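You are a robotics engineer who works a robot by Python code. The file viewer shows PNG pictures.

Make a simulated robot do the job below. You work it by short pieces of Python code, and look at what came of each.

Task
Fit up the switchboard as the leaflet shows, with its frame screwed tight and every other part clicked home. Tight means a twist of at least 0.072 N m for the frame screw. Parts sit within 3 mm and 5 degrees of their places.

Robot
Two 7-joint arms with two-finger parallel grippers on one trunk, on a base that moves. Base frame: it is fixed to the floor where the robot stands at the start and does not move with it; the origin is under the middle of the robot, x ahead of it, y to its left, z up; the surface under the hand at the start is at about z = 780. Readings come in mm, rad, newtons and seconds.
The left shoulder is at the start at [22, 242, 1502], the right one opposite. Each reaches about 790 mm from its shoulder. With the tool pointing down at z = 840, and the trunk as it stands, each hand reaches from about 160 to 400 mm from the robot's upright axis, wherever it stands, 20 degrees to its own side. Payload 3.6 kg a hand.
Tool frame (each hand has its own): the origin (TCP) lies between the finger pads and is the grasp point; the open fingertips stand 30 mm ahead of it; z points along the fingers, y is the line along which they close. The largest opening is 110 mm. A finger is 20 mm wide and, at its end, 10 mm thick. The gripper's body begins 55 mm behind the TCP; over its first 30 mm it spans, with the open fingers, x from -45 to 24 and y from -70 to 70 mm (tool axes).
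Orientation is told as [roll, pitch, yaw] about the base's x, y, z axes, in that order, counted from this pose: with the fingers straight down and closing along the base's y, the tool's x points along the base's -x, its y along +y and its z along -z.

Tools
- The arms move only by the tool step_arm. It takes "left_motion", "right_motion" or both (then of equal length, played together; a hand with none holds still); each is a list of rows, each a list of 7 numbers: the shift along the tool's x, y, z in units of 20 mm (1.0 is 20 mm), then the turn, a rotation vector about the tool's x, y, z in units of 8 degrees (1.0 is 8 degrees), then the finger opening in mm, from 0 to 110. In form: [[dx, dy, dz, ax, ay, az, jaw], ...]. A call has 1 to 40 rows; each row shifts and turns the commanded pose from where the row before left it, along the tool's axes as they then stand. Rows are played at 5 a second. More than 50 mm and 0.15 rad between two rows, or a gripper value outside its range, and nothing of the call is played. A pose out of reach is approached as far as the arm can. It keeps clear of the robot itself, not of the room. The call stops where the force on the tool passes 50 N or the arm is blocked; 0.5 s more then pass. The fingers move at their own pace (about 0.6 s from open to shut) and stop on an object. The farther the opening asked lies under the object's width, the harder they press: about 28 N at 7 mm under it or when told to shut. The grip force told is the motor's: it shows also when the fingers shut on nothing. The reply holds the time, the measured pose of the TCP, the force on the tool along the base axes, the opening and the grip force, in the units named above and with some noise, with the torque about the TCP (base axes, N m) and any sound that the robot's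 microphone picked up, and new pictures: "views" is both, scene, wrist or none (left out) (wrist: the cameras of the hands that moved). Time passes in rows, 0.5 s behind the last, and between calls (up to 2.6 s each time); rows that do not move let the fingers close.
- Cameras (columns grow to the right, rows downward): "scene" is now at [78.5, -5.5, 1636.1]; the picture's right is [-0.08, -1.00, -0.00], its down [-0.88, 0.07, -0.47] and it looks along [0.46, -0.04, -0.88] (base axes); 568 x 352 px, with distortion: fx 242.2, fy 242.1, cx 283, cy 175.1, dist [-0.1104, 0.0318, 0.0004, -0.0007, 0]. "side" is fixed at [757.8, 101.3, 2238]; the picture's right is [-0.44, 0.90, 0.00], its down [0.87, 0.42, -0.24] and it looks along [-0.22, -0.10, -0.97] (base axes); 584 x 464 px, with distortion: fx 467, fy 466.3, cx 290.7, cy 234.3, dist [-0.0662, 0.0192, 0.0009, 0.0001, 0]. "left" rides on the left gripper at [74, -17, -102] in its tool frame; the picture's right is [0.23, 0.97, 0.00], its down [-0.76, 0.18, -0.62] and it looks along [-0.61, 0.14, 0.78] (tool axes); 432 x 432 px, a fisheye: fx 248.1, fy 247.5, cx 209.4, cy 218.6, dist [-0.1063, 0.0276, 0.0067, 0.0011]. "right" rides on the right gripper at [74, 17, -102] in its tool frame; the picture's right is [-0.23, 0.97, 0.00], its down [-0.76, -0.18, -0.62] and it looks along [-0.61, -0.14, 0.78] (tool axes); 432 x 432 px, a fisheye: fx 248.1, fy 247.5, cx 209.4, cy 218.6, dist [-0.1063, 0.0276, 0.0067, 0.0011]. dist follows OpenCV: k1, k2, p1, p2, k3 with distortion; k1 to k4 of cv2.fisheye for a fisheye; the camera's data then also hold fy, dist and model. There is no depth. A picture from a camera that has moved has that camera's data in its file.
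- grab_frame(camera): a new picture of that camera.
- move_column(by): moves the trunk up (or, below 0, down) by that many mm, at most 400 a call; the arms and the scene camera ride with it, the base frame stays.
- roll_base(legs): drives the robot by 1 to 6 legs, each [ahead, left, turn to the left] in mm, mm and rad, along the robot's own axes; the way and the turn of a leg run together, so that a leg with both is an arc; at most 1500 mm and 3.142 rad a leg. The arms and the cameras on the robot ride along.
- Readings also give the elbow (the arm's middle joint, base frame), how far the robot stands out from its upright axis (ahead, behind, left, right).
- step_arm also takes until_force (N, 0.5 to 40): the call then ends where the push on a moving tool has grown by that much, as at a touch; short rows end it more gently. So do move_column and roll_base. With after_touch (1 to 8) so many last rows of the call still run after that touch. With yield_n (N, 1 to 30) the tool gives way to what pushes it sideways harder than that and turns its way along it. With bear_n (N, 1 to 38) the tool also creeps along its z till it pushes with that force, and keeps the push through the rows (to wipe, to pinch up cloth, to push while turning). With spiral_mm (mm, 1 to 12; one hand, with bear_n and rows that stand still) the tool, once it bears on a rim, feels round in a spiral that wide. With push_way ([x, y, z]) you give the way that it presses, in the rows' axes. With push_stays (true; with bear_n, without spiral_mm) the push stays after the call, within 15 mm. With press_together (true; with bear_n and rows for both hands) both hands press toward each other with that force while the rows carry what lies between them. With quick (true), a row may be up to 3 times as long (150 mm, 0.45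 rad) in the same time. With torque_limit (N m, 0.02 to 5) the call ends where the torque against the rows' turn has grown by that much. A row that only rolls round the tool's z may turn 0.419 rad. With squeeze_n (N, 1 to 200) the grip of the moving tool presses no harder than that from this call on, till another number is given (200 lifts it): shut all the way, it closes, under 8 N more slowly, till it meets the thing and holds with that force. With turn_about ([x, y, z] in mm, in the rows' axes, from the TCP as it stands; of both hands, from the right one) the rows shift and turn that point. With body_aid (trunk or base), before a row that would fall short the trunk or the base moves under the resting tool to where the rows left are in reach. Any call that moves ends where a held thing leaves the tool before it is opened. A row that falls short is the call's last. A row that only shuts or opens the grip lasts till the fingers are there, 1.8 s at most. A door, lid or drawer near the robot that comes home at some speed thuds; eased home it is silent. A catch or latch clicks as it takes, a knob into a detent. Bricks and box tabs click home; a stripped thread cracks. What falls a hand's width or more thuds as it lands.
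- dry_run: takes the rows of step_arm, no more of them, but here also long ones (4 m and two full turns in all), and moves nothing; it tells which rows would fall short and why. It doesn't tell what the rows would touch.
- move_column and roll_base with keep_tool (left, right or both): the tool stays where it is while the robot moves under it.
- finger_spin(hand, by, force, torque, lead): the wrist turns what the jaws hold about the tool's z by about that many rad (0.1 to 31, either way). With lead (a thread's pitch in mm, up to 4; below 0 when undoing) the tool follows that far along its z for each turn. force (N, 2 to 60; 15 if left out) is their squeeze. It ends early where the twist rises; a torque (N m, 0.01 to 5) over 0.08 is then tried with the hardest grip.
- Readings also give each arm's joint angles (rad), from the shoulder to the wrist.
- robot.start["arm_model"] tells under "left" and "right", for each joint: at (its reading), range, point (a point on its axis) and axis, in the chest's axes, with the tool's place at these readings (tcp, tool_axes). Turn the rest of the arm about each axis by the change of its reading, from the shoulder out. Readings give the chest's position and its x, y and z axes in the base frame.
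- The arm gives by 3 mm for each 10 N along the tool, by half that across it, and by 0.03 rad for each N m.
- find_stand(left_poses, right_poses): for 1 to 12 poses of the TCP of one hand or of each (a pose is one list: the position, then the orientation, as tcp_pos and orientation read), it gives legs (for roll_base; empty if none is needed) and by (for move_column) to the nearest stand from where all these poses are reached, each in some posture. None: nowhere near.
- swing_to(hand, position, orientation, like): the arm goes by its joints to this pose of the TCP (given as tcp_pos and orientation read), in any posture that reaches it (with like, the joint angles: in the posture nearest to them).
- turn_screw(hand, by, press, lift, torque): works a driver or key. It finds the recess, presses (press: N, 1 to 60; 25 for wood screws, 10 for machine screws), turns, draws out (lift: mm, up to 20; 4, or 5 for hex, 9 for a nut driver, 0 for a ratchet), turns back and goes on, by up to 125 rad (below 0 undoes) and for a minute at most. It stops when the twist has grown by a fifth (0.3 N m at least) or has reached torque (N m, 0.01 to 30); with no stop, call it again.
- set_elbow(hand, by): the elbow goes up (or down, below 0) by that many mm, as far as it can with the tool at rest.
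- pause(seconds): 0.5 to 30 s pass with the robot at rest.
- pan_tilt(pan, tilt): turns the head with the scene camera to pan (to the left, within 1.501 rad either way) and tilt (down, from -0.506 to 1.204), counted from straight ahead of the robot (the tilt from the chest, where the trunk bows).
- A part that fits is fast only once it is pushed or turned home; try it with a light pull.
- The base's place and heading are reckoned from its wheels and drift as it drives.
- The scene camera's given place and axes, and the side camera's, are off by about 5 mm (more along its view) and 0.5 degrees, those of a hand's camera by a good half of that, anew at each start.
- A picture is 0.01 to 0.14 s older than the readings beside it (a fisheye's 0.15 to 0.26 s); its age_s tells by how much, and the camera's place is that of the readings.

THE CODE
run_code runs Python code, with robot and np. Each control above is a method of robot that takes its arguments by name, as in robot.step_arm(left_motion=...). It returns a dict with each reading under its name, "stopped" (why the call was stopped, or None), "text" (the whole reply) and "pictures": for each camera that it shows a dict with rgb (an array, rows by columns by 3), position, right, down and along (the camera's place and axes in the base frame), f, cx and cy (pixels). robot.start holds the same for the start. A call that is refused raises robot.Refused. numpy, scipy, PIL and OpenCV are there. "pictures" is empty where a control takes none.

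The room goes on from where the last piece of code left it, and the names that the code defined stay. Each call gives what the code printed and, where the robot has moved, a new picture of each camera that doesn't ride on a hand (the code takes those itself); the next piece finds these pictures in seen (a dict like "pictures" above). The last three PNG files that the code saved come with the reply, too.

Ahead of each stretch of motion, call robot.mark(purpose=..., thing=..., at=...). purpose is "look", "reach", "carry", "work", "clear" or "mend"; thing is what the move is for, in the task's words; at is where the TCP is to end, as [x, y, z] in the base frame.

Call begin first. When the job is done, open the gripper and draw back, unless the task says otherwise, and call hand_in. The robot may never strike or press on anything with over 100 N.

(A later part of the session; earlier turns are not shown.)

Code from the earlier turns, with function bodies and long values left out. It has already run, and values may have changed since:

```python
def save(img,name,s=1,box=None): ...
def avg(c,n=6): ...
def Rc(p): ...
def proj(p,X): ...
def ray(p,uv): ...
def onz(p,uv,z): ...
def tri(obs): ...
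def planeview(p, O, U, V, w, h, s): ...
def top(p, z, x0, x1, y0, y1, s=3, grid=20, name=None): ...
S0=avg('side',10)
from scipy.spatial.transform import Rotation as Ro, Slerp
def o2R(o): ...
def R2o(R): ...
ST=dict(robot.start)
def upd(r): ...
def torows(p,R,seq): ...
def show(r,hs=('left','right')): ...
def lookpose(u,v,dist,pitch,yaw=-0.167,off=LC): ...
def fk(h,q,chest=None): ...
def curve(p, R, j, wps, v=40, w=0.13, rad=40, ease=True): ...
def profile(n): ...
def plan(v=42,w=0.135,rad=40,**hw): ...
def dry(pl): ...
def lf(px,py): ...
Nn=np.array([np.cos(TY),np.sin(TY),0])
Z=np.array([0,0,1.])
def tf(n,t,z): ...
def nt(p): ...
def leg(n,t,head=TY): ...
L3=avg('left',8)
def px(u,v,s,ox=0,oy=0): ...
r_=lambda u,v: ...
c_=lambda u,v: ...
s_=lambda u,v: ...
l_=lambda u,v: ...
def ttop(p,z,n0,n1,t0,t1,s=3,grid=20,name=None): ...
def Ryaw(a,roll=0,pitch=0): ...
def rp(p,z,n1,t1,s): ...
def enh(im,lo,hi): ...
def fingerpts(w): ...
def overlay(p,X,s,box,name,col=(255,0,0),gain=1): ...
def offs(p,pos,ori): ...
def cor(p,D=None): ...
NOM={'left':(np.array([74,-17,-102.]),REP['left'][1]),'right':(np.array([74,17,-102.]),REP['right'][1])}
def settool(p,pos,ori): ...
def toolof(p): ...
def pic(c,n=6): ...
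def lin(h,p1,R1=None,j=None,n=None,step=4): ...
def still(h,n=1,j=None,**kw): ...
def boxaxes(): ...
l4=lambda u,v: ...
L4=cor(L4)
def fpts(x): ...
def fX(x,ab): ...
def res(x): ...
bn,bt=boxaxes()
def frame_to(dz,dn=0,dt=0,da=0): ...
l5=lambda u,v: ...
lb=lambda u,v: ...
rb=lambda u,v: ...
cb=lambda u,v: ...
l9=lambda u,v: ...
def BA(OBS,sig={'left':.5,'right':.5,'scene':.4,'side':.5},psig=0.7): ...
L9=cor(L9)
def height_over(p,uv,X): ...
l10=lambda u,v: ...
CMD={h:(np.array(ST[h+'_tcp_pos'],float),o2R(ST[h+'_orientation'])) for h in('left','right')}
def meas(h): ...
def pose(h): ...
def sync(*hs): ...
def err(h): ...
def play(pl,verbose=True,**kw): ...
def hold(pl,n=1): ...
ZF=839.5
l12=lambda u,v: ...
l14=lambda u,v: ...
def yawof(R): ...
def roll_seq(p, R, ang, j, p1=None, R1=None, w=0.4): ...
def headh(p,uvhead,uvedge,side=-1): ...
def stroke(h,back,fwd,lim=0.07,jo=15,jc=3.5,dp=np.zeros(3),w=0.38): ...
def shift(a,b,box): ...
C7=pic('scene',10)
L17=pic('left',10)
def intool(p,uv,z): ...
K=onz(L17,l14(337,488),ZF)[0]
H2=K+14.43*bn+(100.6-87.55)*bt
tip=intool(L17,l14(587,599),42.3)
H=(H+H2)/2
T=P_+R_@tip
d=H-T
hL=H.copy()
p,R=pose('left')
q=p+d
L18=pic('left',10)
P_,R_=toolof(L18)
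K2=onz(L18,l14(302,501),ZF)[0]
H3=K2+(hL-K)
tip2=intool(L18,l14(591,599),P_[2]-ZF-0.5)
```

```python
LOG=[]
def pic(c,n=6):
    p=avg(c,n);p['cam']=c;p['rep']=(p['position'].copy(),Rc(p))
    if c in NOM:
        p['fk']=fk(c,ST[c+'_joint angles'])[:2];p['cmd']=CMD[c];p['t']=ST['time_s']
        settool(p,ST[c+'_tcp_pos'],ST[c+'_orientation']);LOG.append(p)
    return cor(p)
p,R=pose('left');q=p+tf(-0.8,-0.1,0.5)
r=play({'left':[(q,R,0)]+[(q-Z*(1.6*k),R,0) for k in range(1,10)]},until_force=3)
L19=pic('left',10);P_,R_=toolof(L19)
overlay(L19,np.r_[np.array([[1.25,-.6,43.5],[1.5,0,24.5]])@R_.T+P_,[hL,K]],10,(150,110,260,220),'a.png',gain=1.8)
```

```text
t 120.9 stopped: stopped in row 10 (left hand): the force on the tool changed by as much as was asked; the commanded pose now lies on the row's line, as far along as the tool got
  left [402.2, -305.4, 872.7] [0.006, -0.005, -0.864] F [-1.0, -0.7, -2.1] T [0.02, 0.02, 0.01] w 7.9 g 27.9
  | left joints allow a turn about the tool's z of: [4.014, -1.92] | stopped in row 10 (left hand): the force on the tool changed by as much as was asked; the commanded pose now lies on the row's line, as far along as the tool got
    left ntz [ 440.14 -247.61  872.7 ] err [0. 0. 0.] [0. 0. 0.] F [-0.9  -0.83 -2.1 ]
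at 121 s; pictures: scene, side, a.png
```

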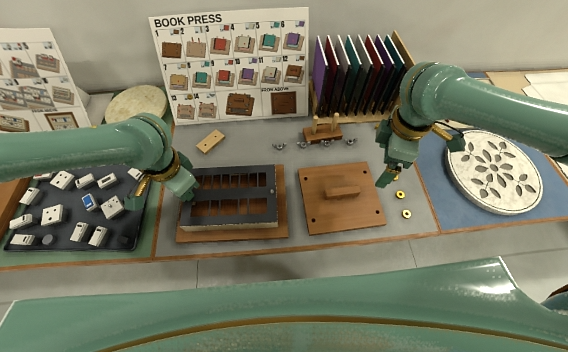

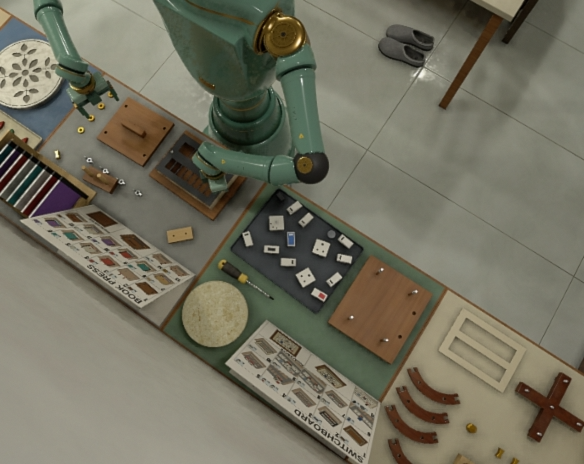

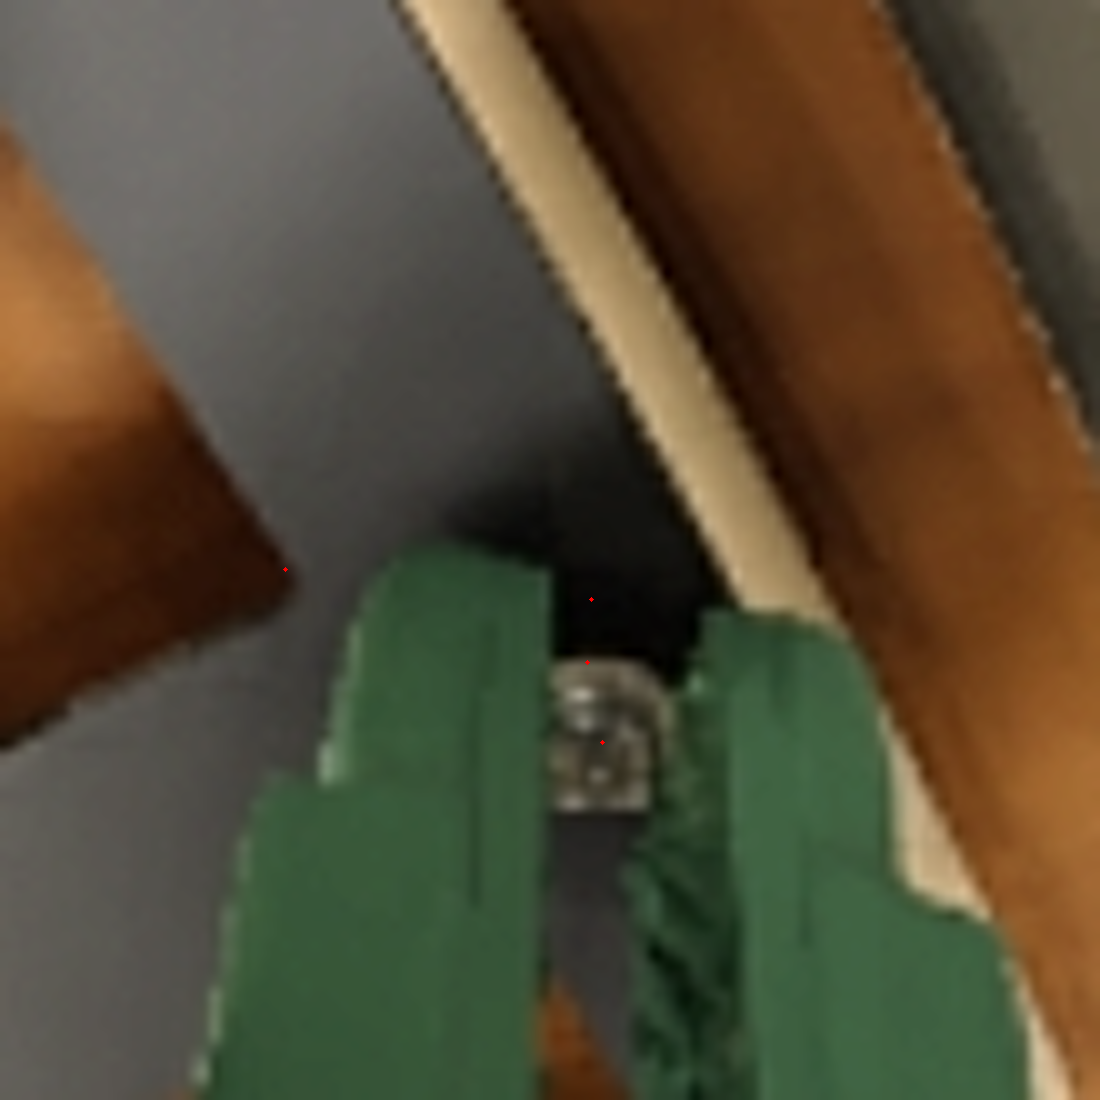

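```python
a=ttop(cor(L4),794,590,700,-160,130,4,20);b=ttop(cor(L3),794,590,700,-160,130,4,20);c=ttop(C7,794,590,700,-160,130,4,20);d=ttop(cor(S0),794,590,700,-160,130,4,20)
save(np.vstack([a,b]),'a.png');save(np.vstack([c,d]),'b.png');save(ttop(cor(L9),794,590,700,-160,130,4,20),'c.png')
```

```text
at 121 s; pictures: a.png, b.png, c.png
```

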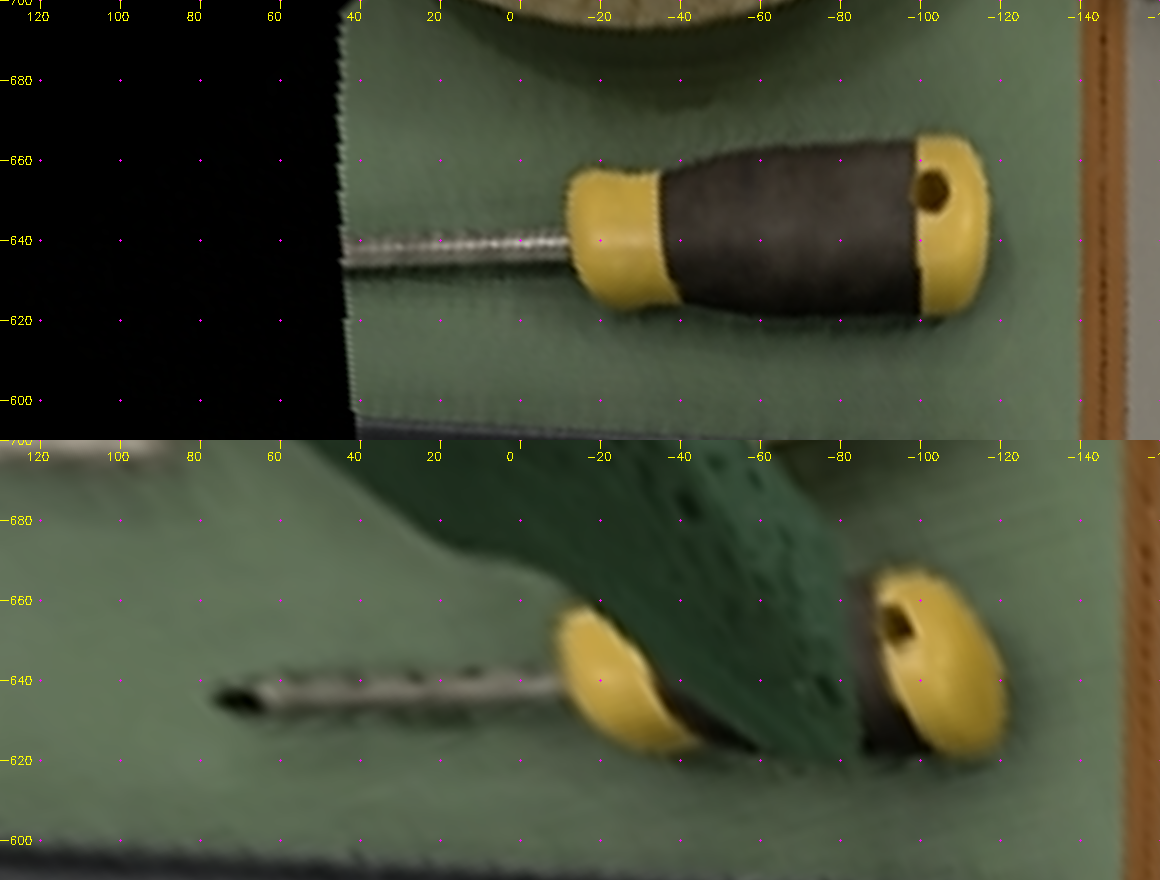

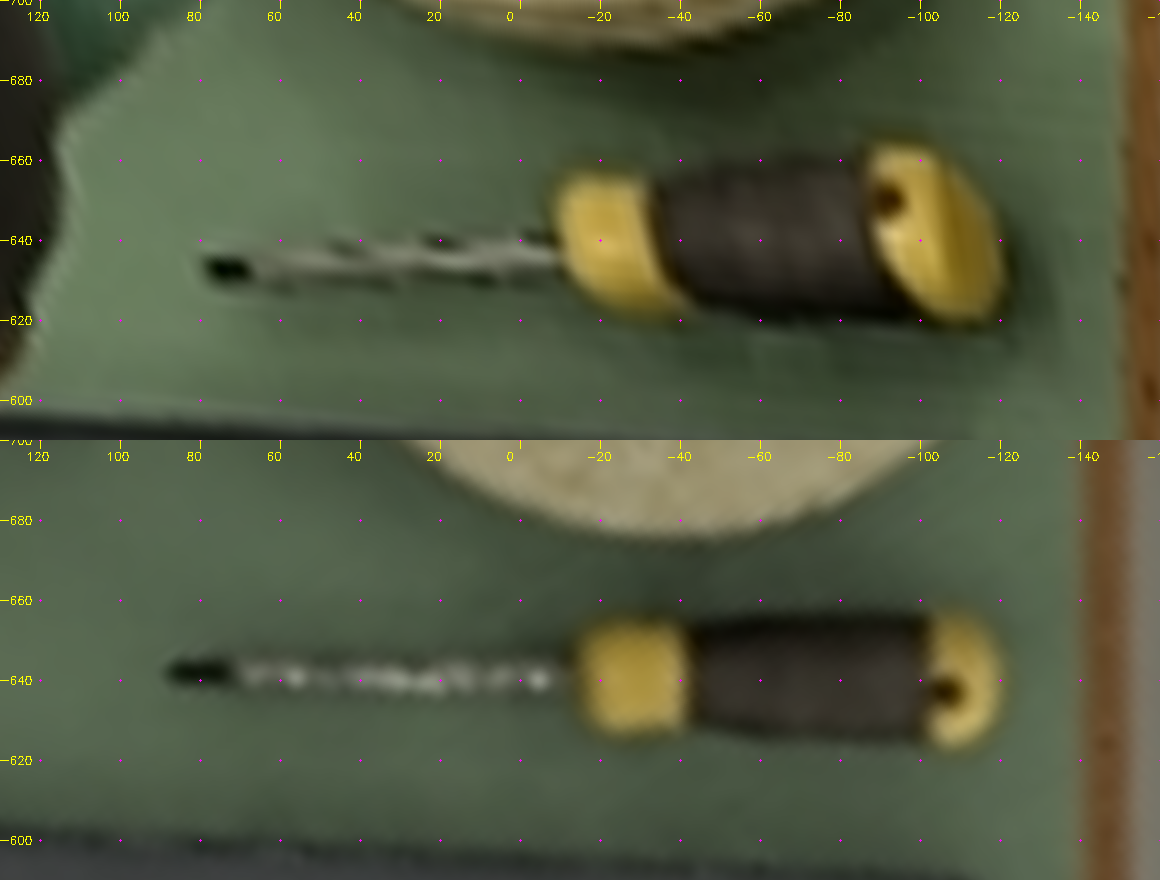

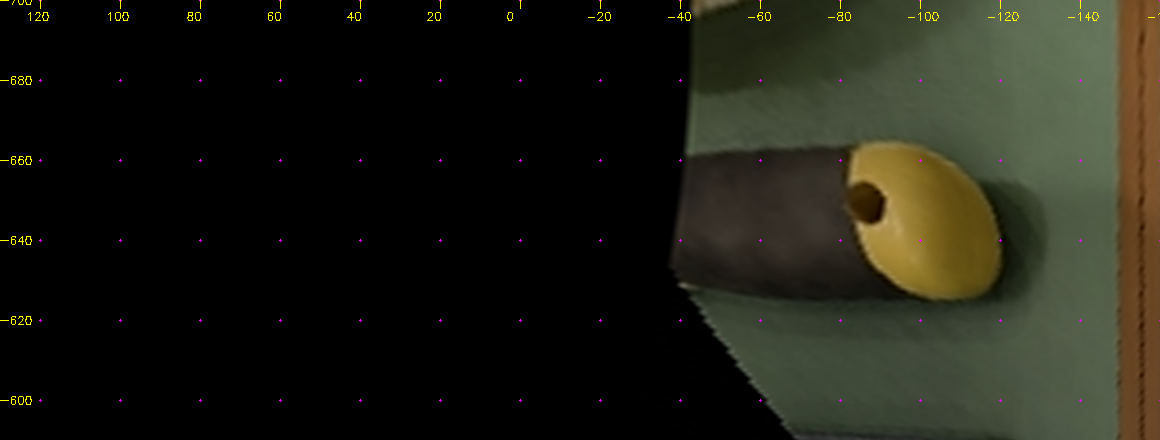

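```python
p,R=pose('left')
robot.mark(purpose='reach',thing='screwdriver',at=tf(640,0,814).tolist())
pl=plan(v=34,rad=20,left=[(p+Z*30,R,18),(tf(520,-215,915),Ryaw(-1.3),18)])
pl['left']=[(p,R,18)]+pl['left']
r=play(pl)
def drive(n,t,**kw):
    x0,y0,h0=ST['robot x, y, heading']
    r=upd(robot.roll_base(legs=[leg(n,t)],**kw));sync();show(r);print(ST['robot x, y, heading'],nt([*ST['robot x, y, heading'][:2],0]));return r
r=drive(70,-300)
print(dry(plan(left=[(tf(640,0,860),Ryaw(-np.pi/2),18),(tf(640,0,814),Ryaw(-np.pi/2),18)])))
```

```text
t 123.1 stopped: None
  left [486.8, -283.6, 913.8] [-0.008, -0.005, -1.441] F [-0.8, 0.1, -1.0] T [0.0, 0.01, 0.0] w 17.4 g 0.0
  | left joints allow a turn about the tool's z of: [3.142, -2.793]
    left ntz [ 520.97 -214.46  913.8 ] err [ 0.97  0.54 -1.2 ] [-6.95  6.38 -4.02] F [-0.81 -0.01 -1.  ]
t 125.1 stopped: None
  left [508.0, -139.0, 914.3] [-0.004, -0.003, -1.439] F [-0.1, 0.8, -0.1] T [0.02, 0.01, 0.03] w 17.4 g 0.0
  right [372.3, -612.1, 934.6] [0.0, 0.0, 1.067] F [-0.3, -1.2, -0.3] T [-0.02, 0.01, -0.01] w 95.5 g 0.0
[26.0, -307.8, -0.141] [  67.79 -301.37    0.  ]
every row is in reach
at 125 s; pictures: scene, side
```

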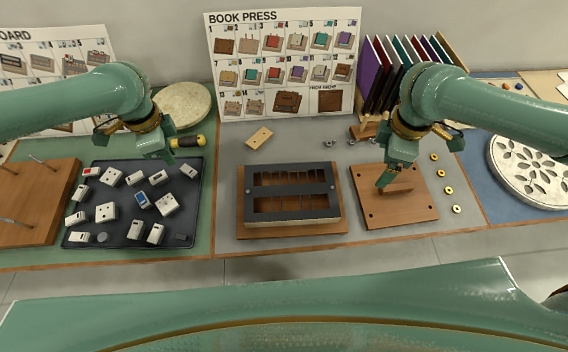

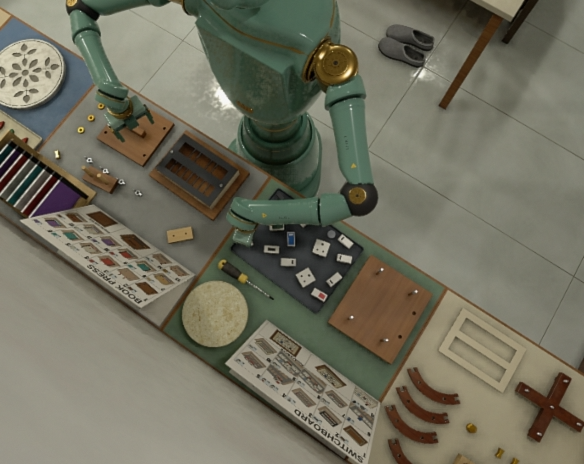

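```python
L20=pic('left',8);R20=pic('right',8);C8=pic('scene',10)
Rd=Ryaw(-np.pi/2)
pl=hold(plan(v=34,rad=20,left=[(tf(630,-3,885),Rd,18),(tf(638,0,850),Rd,18)]),2)
r=play(pl)
L21=pic('left',8)
save(L21['rgb'],'a.png',2.5,(0,0,432,300))
a=ttop(L20,791,590,700,-160,130,4,20);b=ttop(L21,791,590,700,-160,130,4,20);save(np.vstack([a,b]),'b.png')
save(enh(R20['rgb'],0,170),'c.png',2.5,(0,0,432,300))
```

```text
t 126.9 stopped: None
  left [631.5, -88.5, 849.3] [-0.004, -0.002, -1.712] F [-0.1, 0.1, 0.6] T [0.01, 0.03, -0.03] w 17.4 g 0.0
  | left joints allow a turn about the tool's z of: [2.269, -4.014]
    left ntz [637.67  -1.43 849.3 ] err [-0.33 -1.43 -0.7 ] [-1.99  4.   -4.21] F [-0.11  0.09  0.6 ]
at 127 s; pictures: scene, side, a.png, b.png, c.png
```

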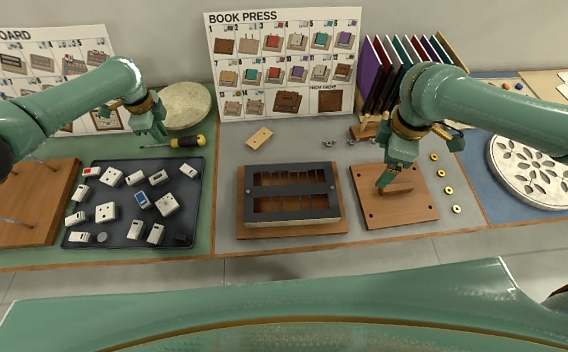

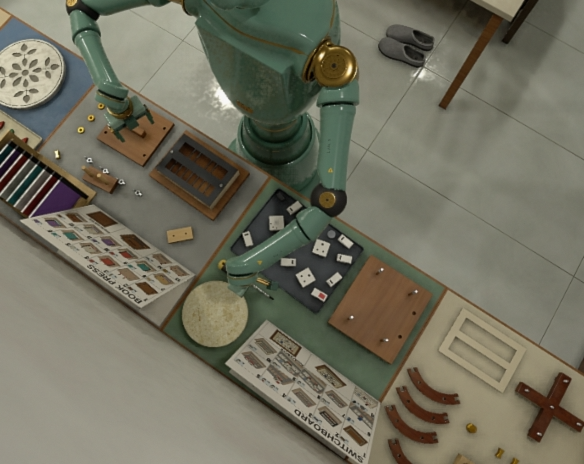

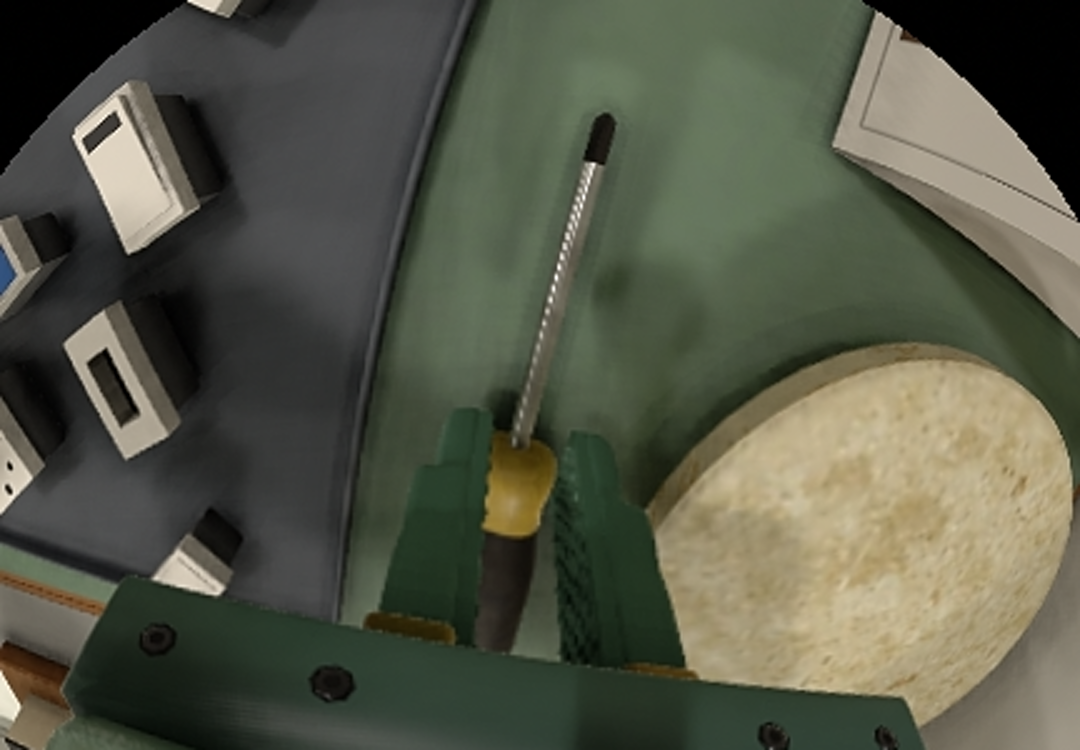

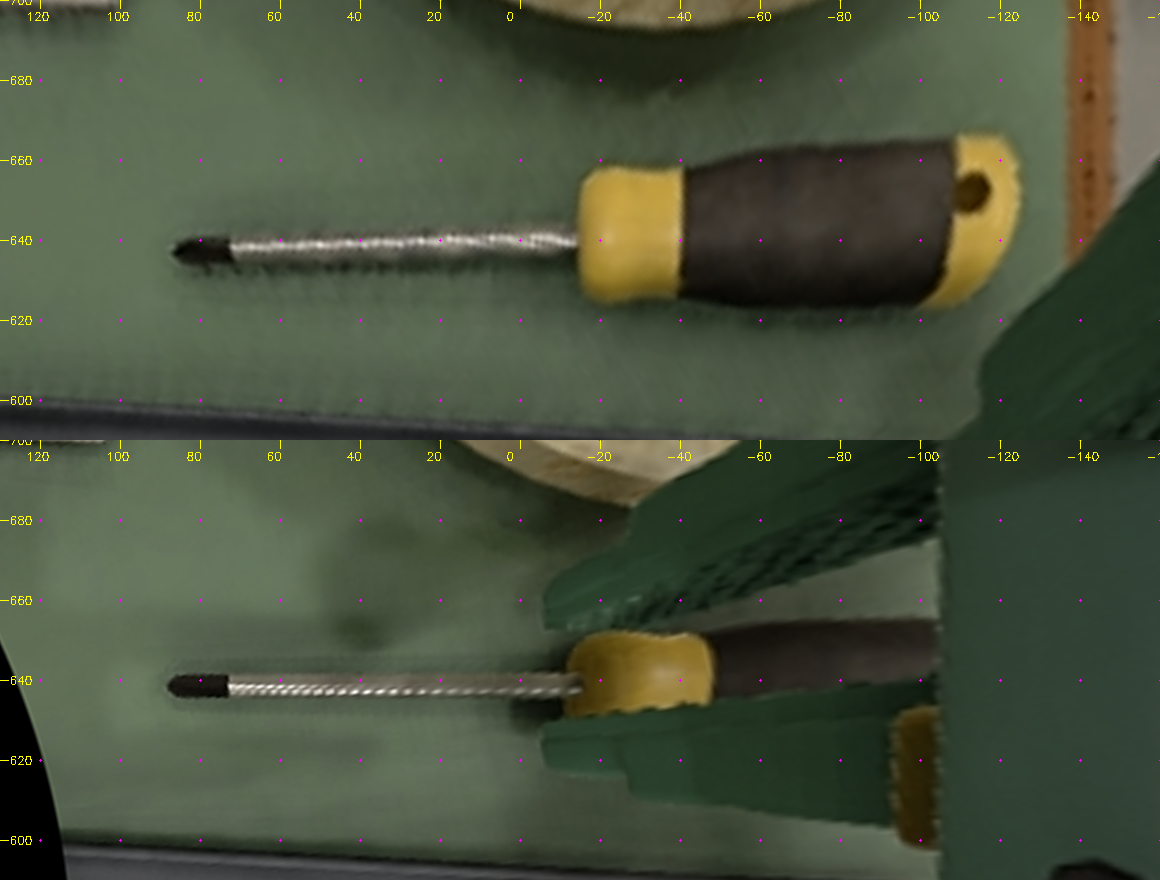

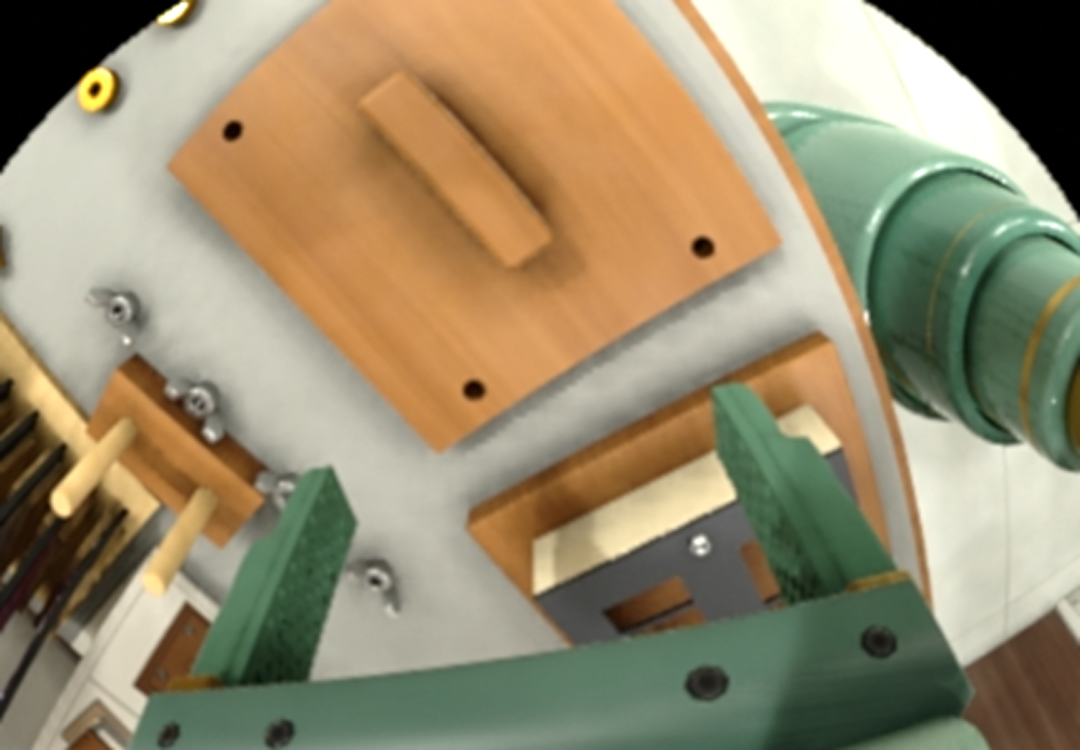

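```python
d20=rp(L20,791,700,130,4);d21=rp(L21,791,700,130,4)
DR={}
for k,o in {'tip':[d20(171,251),d21(166,686-440)],'blk':[d20(231,249),d21(229,686-440)],'root':[d20(579,241),d21(580,686-440)]}.items():
    X,e=tri(o);DR[k]=X;print(k,nt(X),np.round(e,1))
g=tf(638.8,1.5,813.5);gD=g.copy()
pl=plan(v=13,left=[(g,Rd,18)]);pl['left']+=[(g,Rd,0)]*3
r=play(pl);DRV_pose=meas('left')
robot.mark(purpose='carry',thing='screwdriver',at=tf(500,-250,985).tolist())
r=play(hold(plan(v=14,left=[(g+tf(-8,0,40),Rd,0)])))
L22=pic('left',8);save(L22['rgb'],'a.png',2.5,(0,0,432,300))
C9=pic('scene',8);save(C9['rgb'],'b.png',9,(115,105,225,185))
```

```text
tip [638.78  88.41 788.36] [0.3 0.3]
blk [638.54  72.6  789.62] [0. 0.]
root [638.4  -14.59 792.45] [0.3 0.3]
t 129.1 stopped: None
  left [633.3, -87.9, 811.6] [-0.004, -0.002, -1.71] F [-0.3, -0.6, 0.5] T [-0.01, -0.02, 0.01] w 5.1 g 27.8
  | left joints allow a turn about the tool's z of: [2.094, -3.84]
    left ntz [639.37  -0.59 811.6 ] err [ 0.57 -2.09 -1.9 ] [-2.    4.   -2.21] F [-0.22 -0.64  0.5 ]
t 130.4 stopped: None
  left [625.1, -85.7, 852.7] [-0.003, 0.001, -1.709] F [0.3, -0.8, -1.5] T [0.07, 0.01, 0.0] w 5.1 g 28.2
  | left joints allow a turn about the tool's z of: [2.269, -3.665]
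    left ntz [630.95   0.47 852.7 ] err [ 0.15 -1.03 -0.8 ] [ 1.   3.  -1.2] F [ 0.41 -0.75 -1.5 ]
at 130 s; pictures: scene, side, a.png, b.png
```

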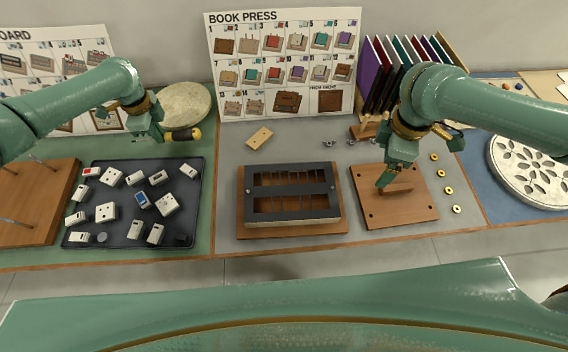

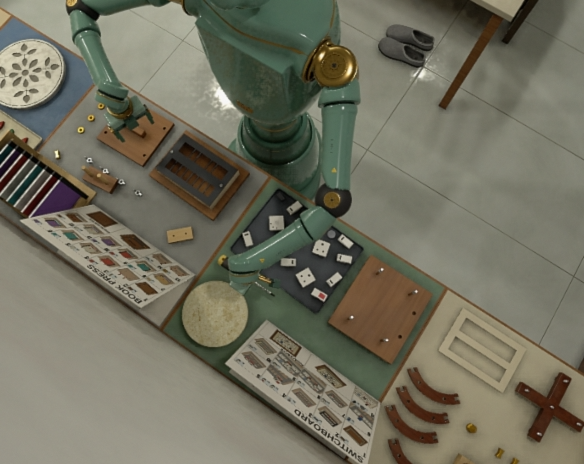

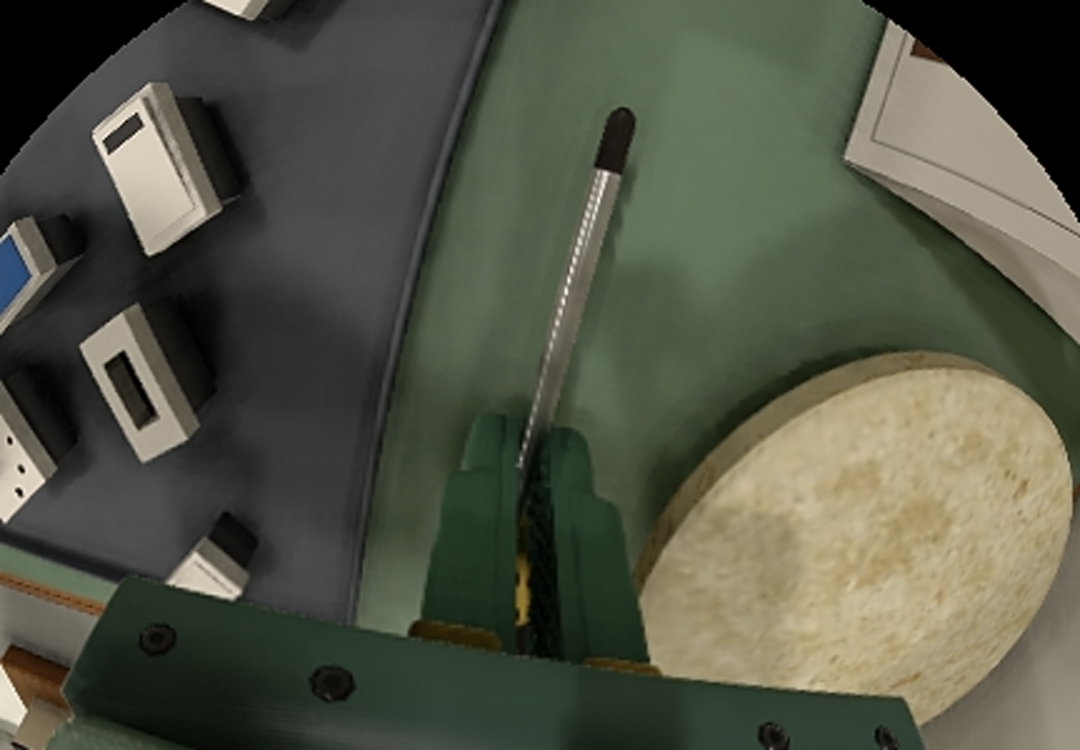

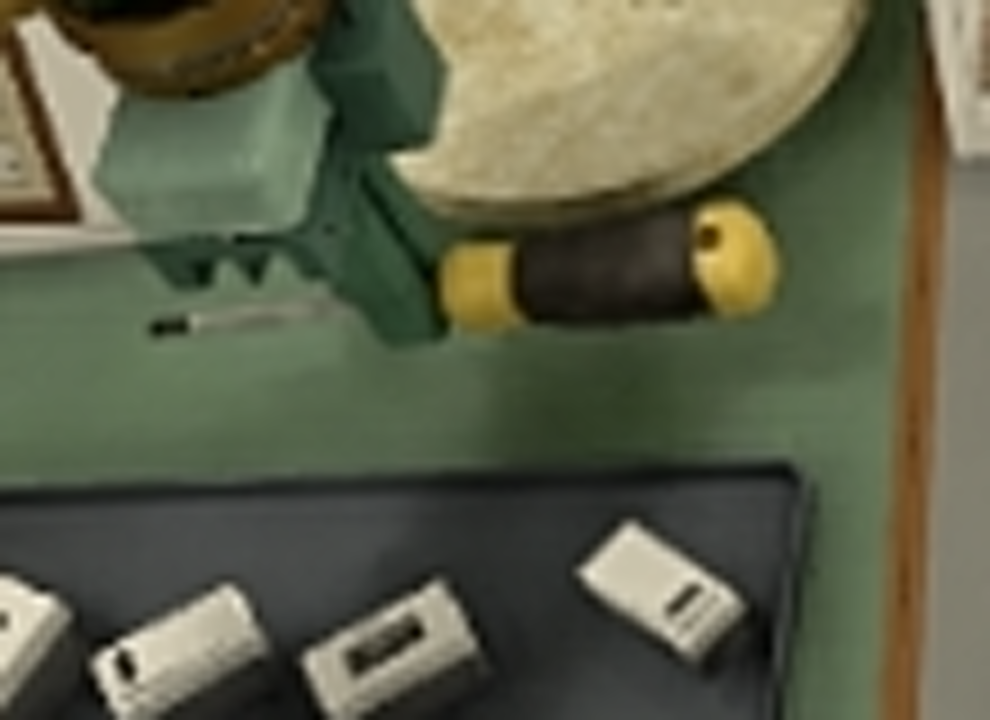

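```python
Pg,Rg_=DRV_pose
tipL=Rg_.T@(DR['tip']-Pg);rootL=Rg_.T@(DR['root']-Pg);tipL[1]=0;rootL[1]=0;axL=(tipL-rootL)/np.linalg.norm(tipL-rootL);endL=rootL-105*axL;print(tipL,rootL,endL)
P_,R_=toolof(L22);print(proj(L22,[P_+R_@tipL])*2.5+.75,proj(cor(C9),[P_+R_@endL,P_+R_@tipL])*9-np.array([115,105])*9+4)
def Rn(a): return Ro.from_rotvec(Nn*a).as_matrix()
RLh=Rn(-np.radians(43))@Rd;PLh=tf(500,-225,975)
def rightfor(PL,RL,depth):
    z=RL@axL;x=-(RL@[0,1.,0]);y=np.cross(z,x)
    return PL+RL@(endL+axL*depth),np.array([x,y,z]).T
PRp,RRh=rightfor(PLh,RLh,-42);print(nt(PRp),nt(RRh.T))
p,R=pose('left')
pl=plan(v=36,w=0.12,rad=40,left=[(tf(600,-40,940),Rn(-0.15)@Rd,0),(PLh,RLh,0)],right=[(tf(480,-470,1040),None,70),(PRp,RRh,54)])
pl=plan(v=36,w=0.12,rad=40,left=[(tf(600,-40,940),Rn(-0.15)@Rd,0),(PLh,RLh,0)],right=[(PRp,RRh,54)])
hold(pl,2);print(len(pl['left']),dry(pl))
pl2={'right':pl['right']+[rightfor(PLh,RLh,d)+(54,) for d in(-20,0,20,40)],'left':pl['left']+[pl['left'][-1]]*4};print(dry(pl2))
```

```text
[89.04  0.   23.07] [-13.97   0.    19.18] [-118.9     0.     15.22]
[[627.   105.24]] [[775.55 253.81]
 [139.89 321.36]]
[ 500.   -351.95 1074.74] [[-1.    0.    0.  ]
 [ 0.    0.71  0.71]
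 [-0.    0.71 -0.71]]
16 every row is in reach
every row is in reach
at 130 s; pictures: scene, side
```

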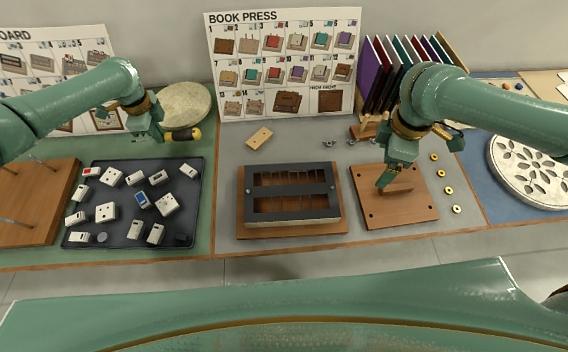

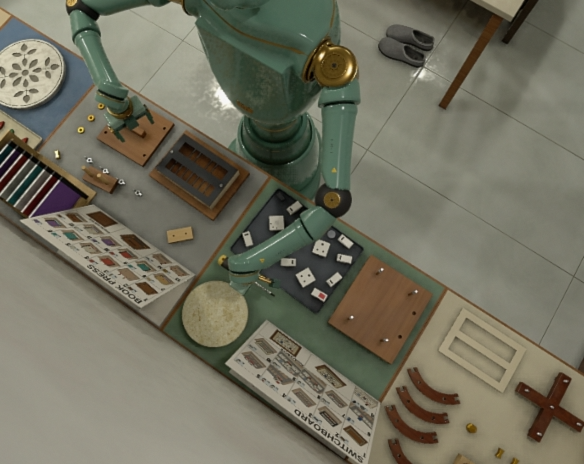

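```python
robot.mark(purpose='reach',thing='screwdriver',at=rightfor(PLh,RLh,42)[0].tolist())
r=play(pl)
R21=pic('right',8);P_,R_=toolof(R21);PL_,RL_=meas('left')
X=np.array([PL_+RL_@q for q in(endL,endL+axL*20,rootL,tipL)]);print((X-P_)@R_)
overlay(R21,X,5,(110,80,310,280),'a.png',gain=1.2)
C10=pic('scene',8);overlay(C10,X,6,(150,60,350,220),'b.png')
```

```text
t 133.7 stopped: None
  left [463.7, -292.3, 973.8] [-0.007, -0.753, -1.7] F [0.0, 1.1, -1.4] T [0.03, 0.0, 0.0] w 5.1 g 27.9
  right [445.9, -415.5, 1075.2] [0.784, 0.002, -0.135] F [-0.3, 0.7, -0.1] T [0.06, 0.02, 0.0] w 54.1 g 0.0
  | left joints allow a turn about the tool's z of: [2.793, -4.189] | right joints allow a turn about the tool's z of: [2.443, -5.061]
    left ntz [ 499.28 -226.23  973.8 ] err [-0.72 -1.23 -1.2 ] [-2.53  5.1   3.02] F [-0.15  1.09 -1.4 ]
    right ntz [ 498.47 -350.71 1075.2 ] err [-1.53  1.24  0.46] [1.42 2.   2.  ] F [-0.39  0.65 -0.1 ]
[[ -1.58  -2.69  41.38]
 [ -1.52  -2.77  61.38]
 [ -1.27  -3.1  146.38]
 [ -0.97  -3.51 249.46]]
at 134 s; pictures: scene, side, a.png, b.png
```

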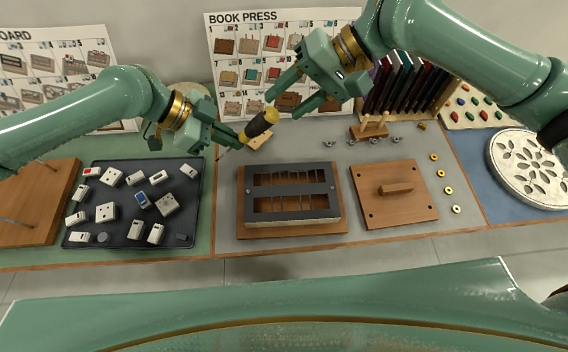

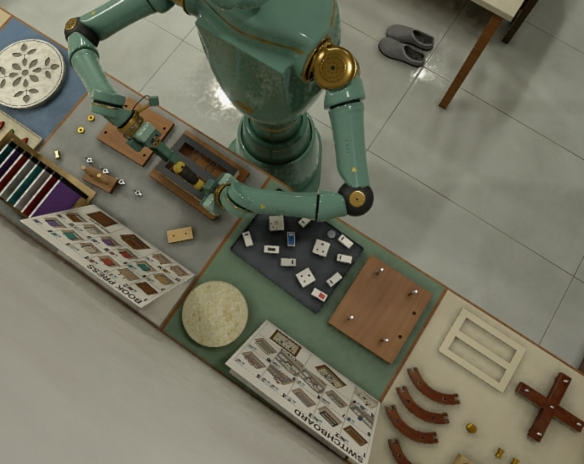

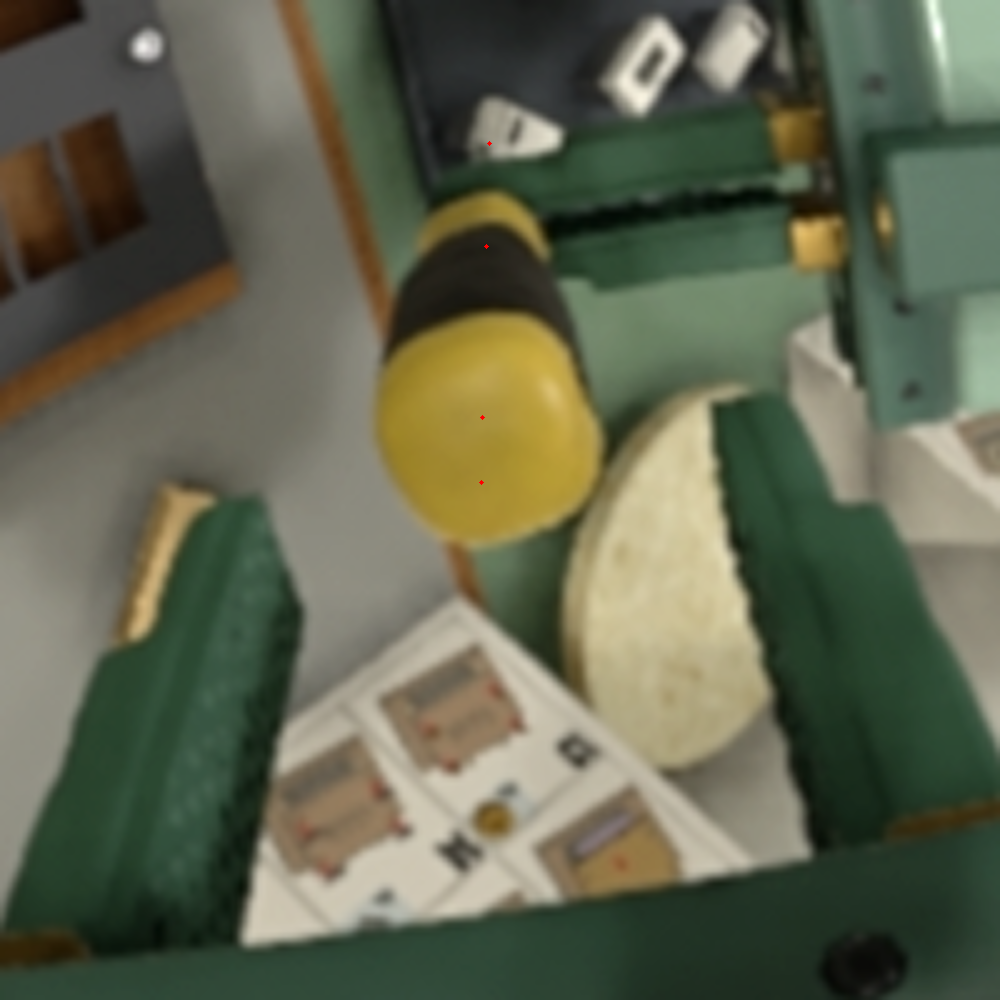

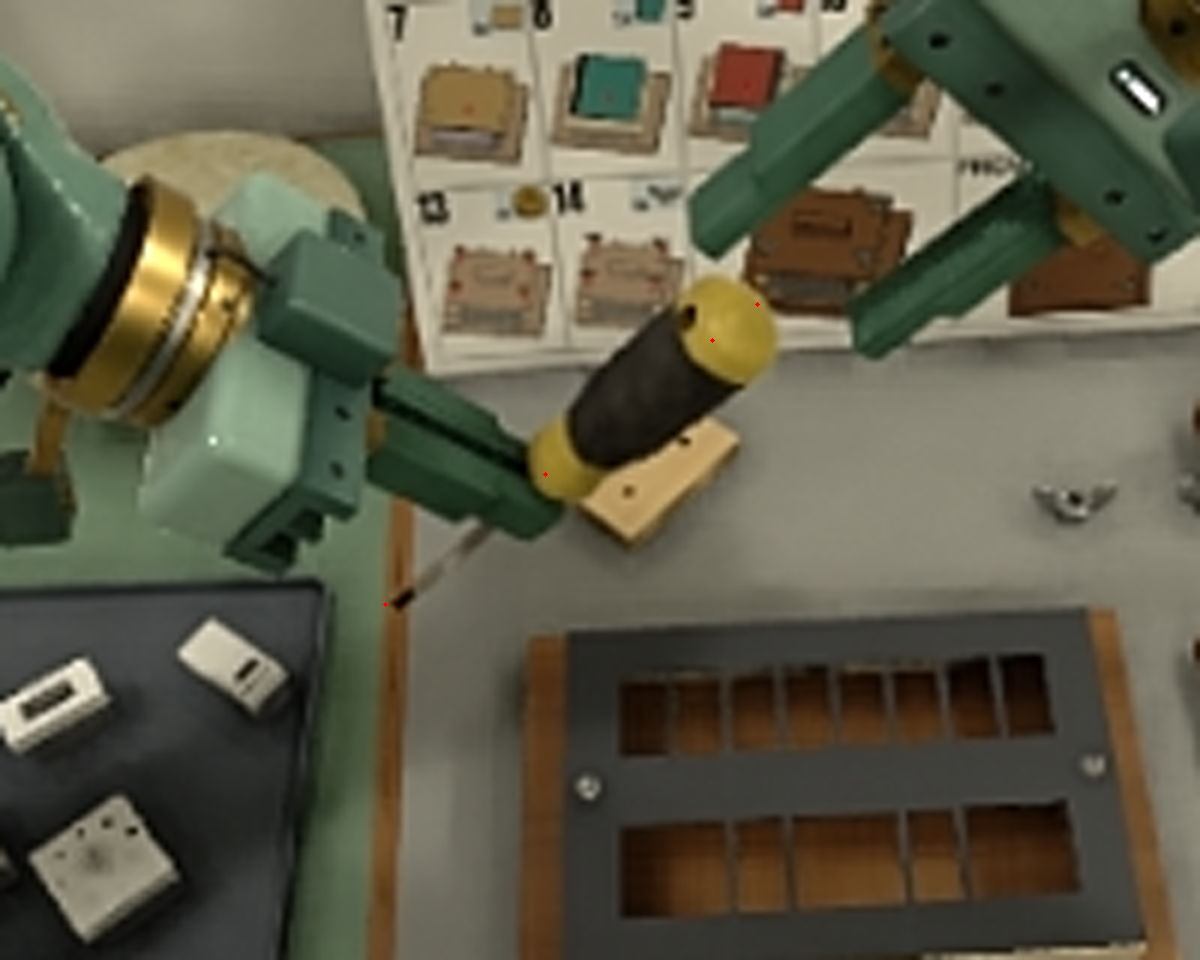

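```python
q,R=rightfor(PLh,RLh,42);q=q+R@[0,-1.4,0]
pl=hold(plan(v=22,right=[(q,R,46)]),1)
r=play(pl)
R22=pic('right',8);P_,R_=toolof(R22)
overlay(R22,np.array([[0,0,z] for z in(63,67,77,166)])@R_.T+P_,5,(110,60,310,260),'a.png',gain=1.2)
C10=pic('scene',8);save(C10['rgb'],'b.png',6,(150,60,350,220))
```

```text
t 135.7 stopped: None
  right [454.6, -357.4, 1014.5] [0.78, 0.001, -0.139] F [-0.6, -0.4, -0.7] T [0.03, 0.01, -0.02] w 46.0 g 0.1
  | right joints allow a turn about the tool's z of: [1.571, -4.538]
    right ntz [ 499.15 -291.97 1014.5 ] err [-0.85  1.75  0.31] [-2.58  1.   -2.  ] F [-0.54 -0.48 -0.7 ]
at 136 s; pictures: scene, side, a.png, b.png
```

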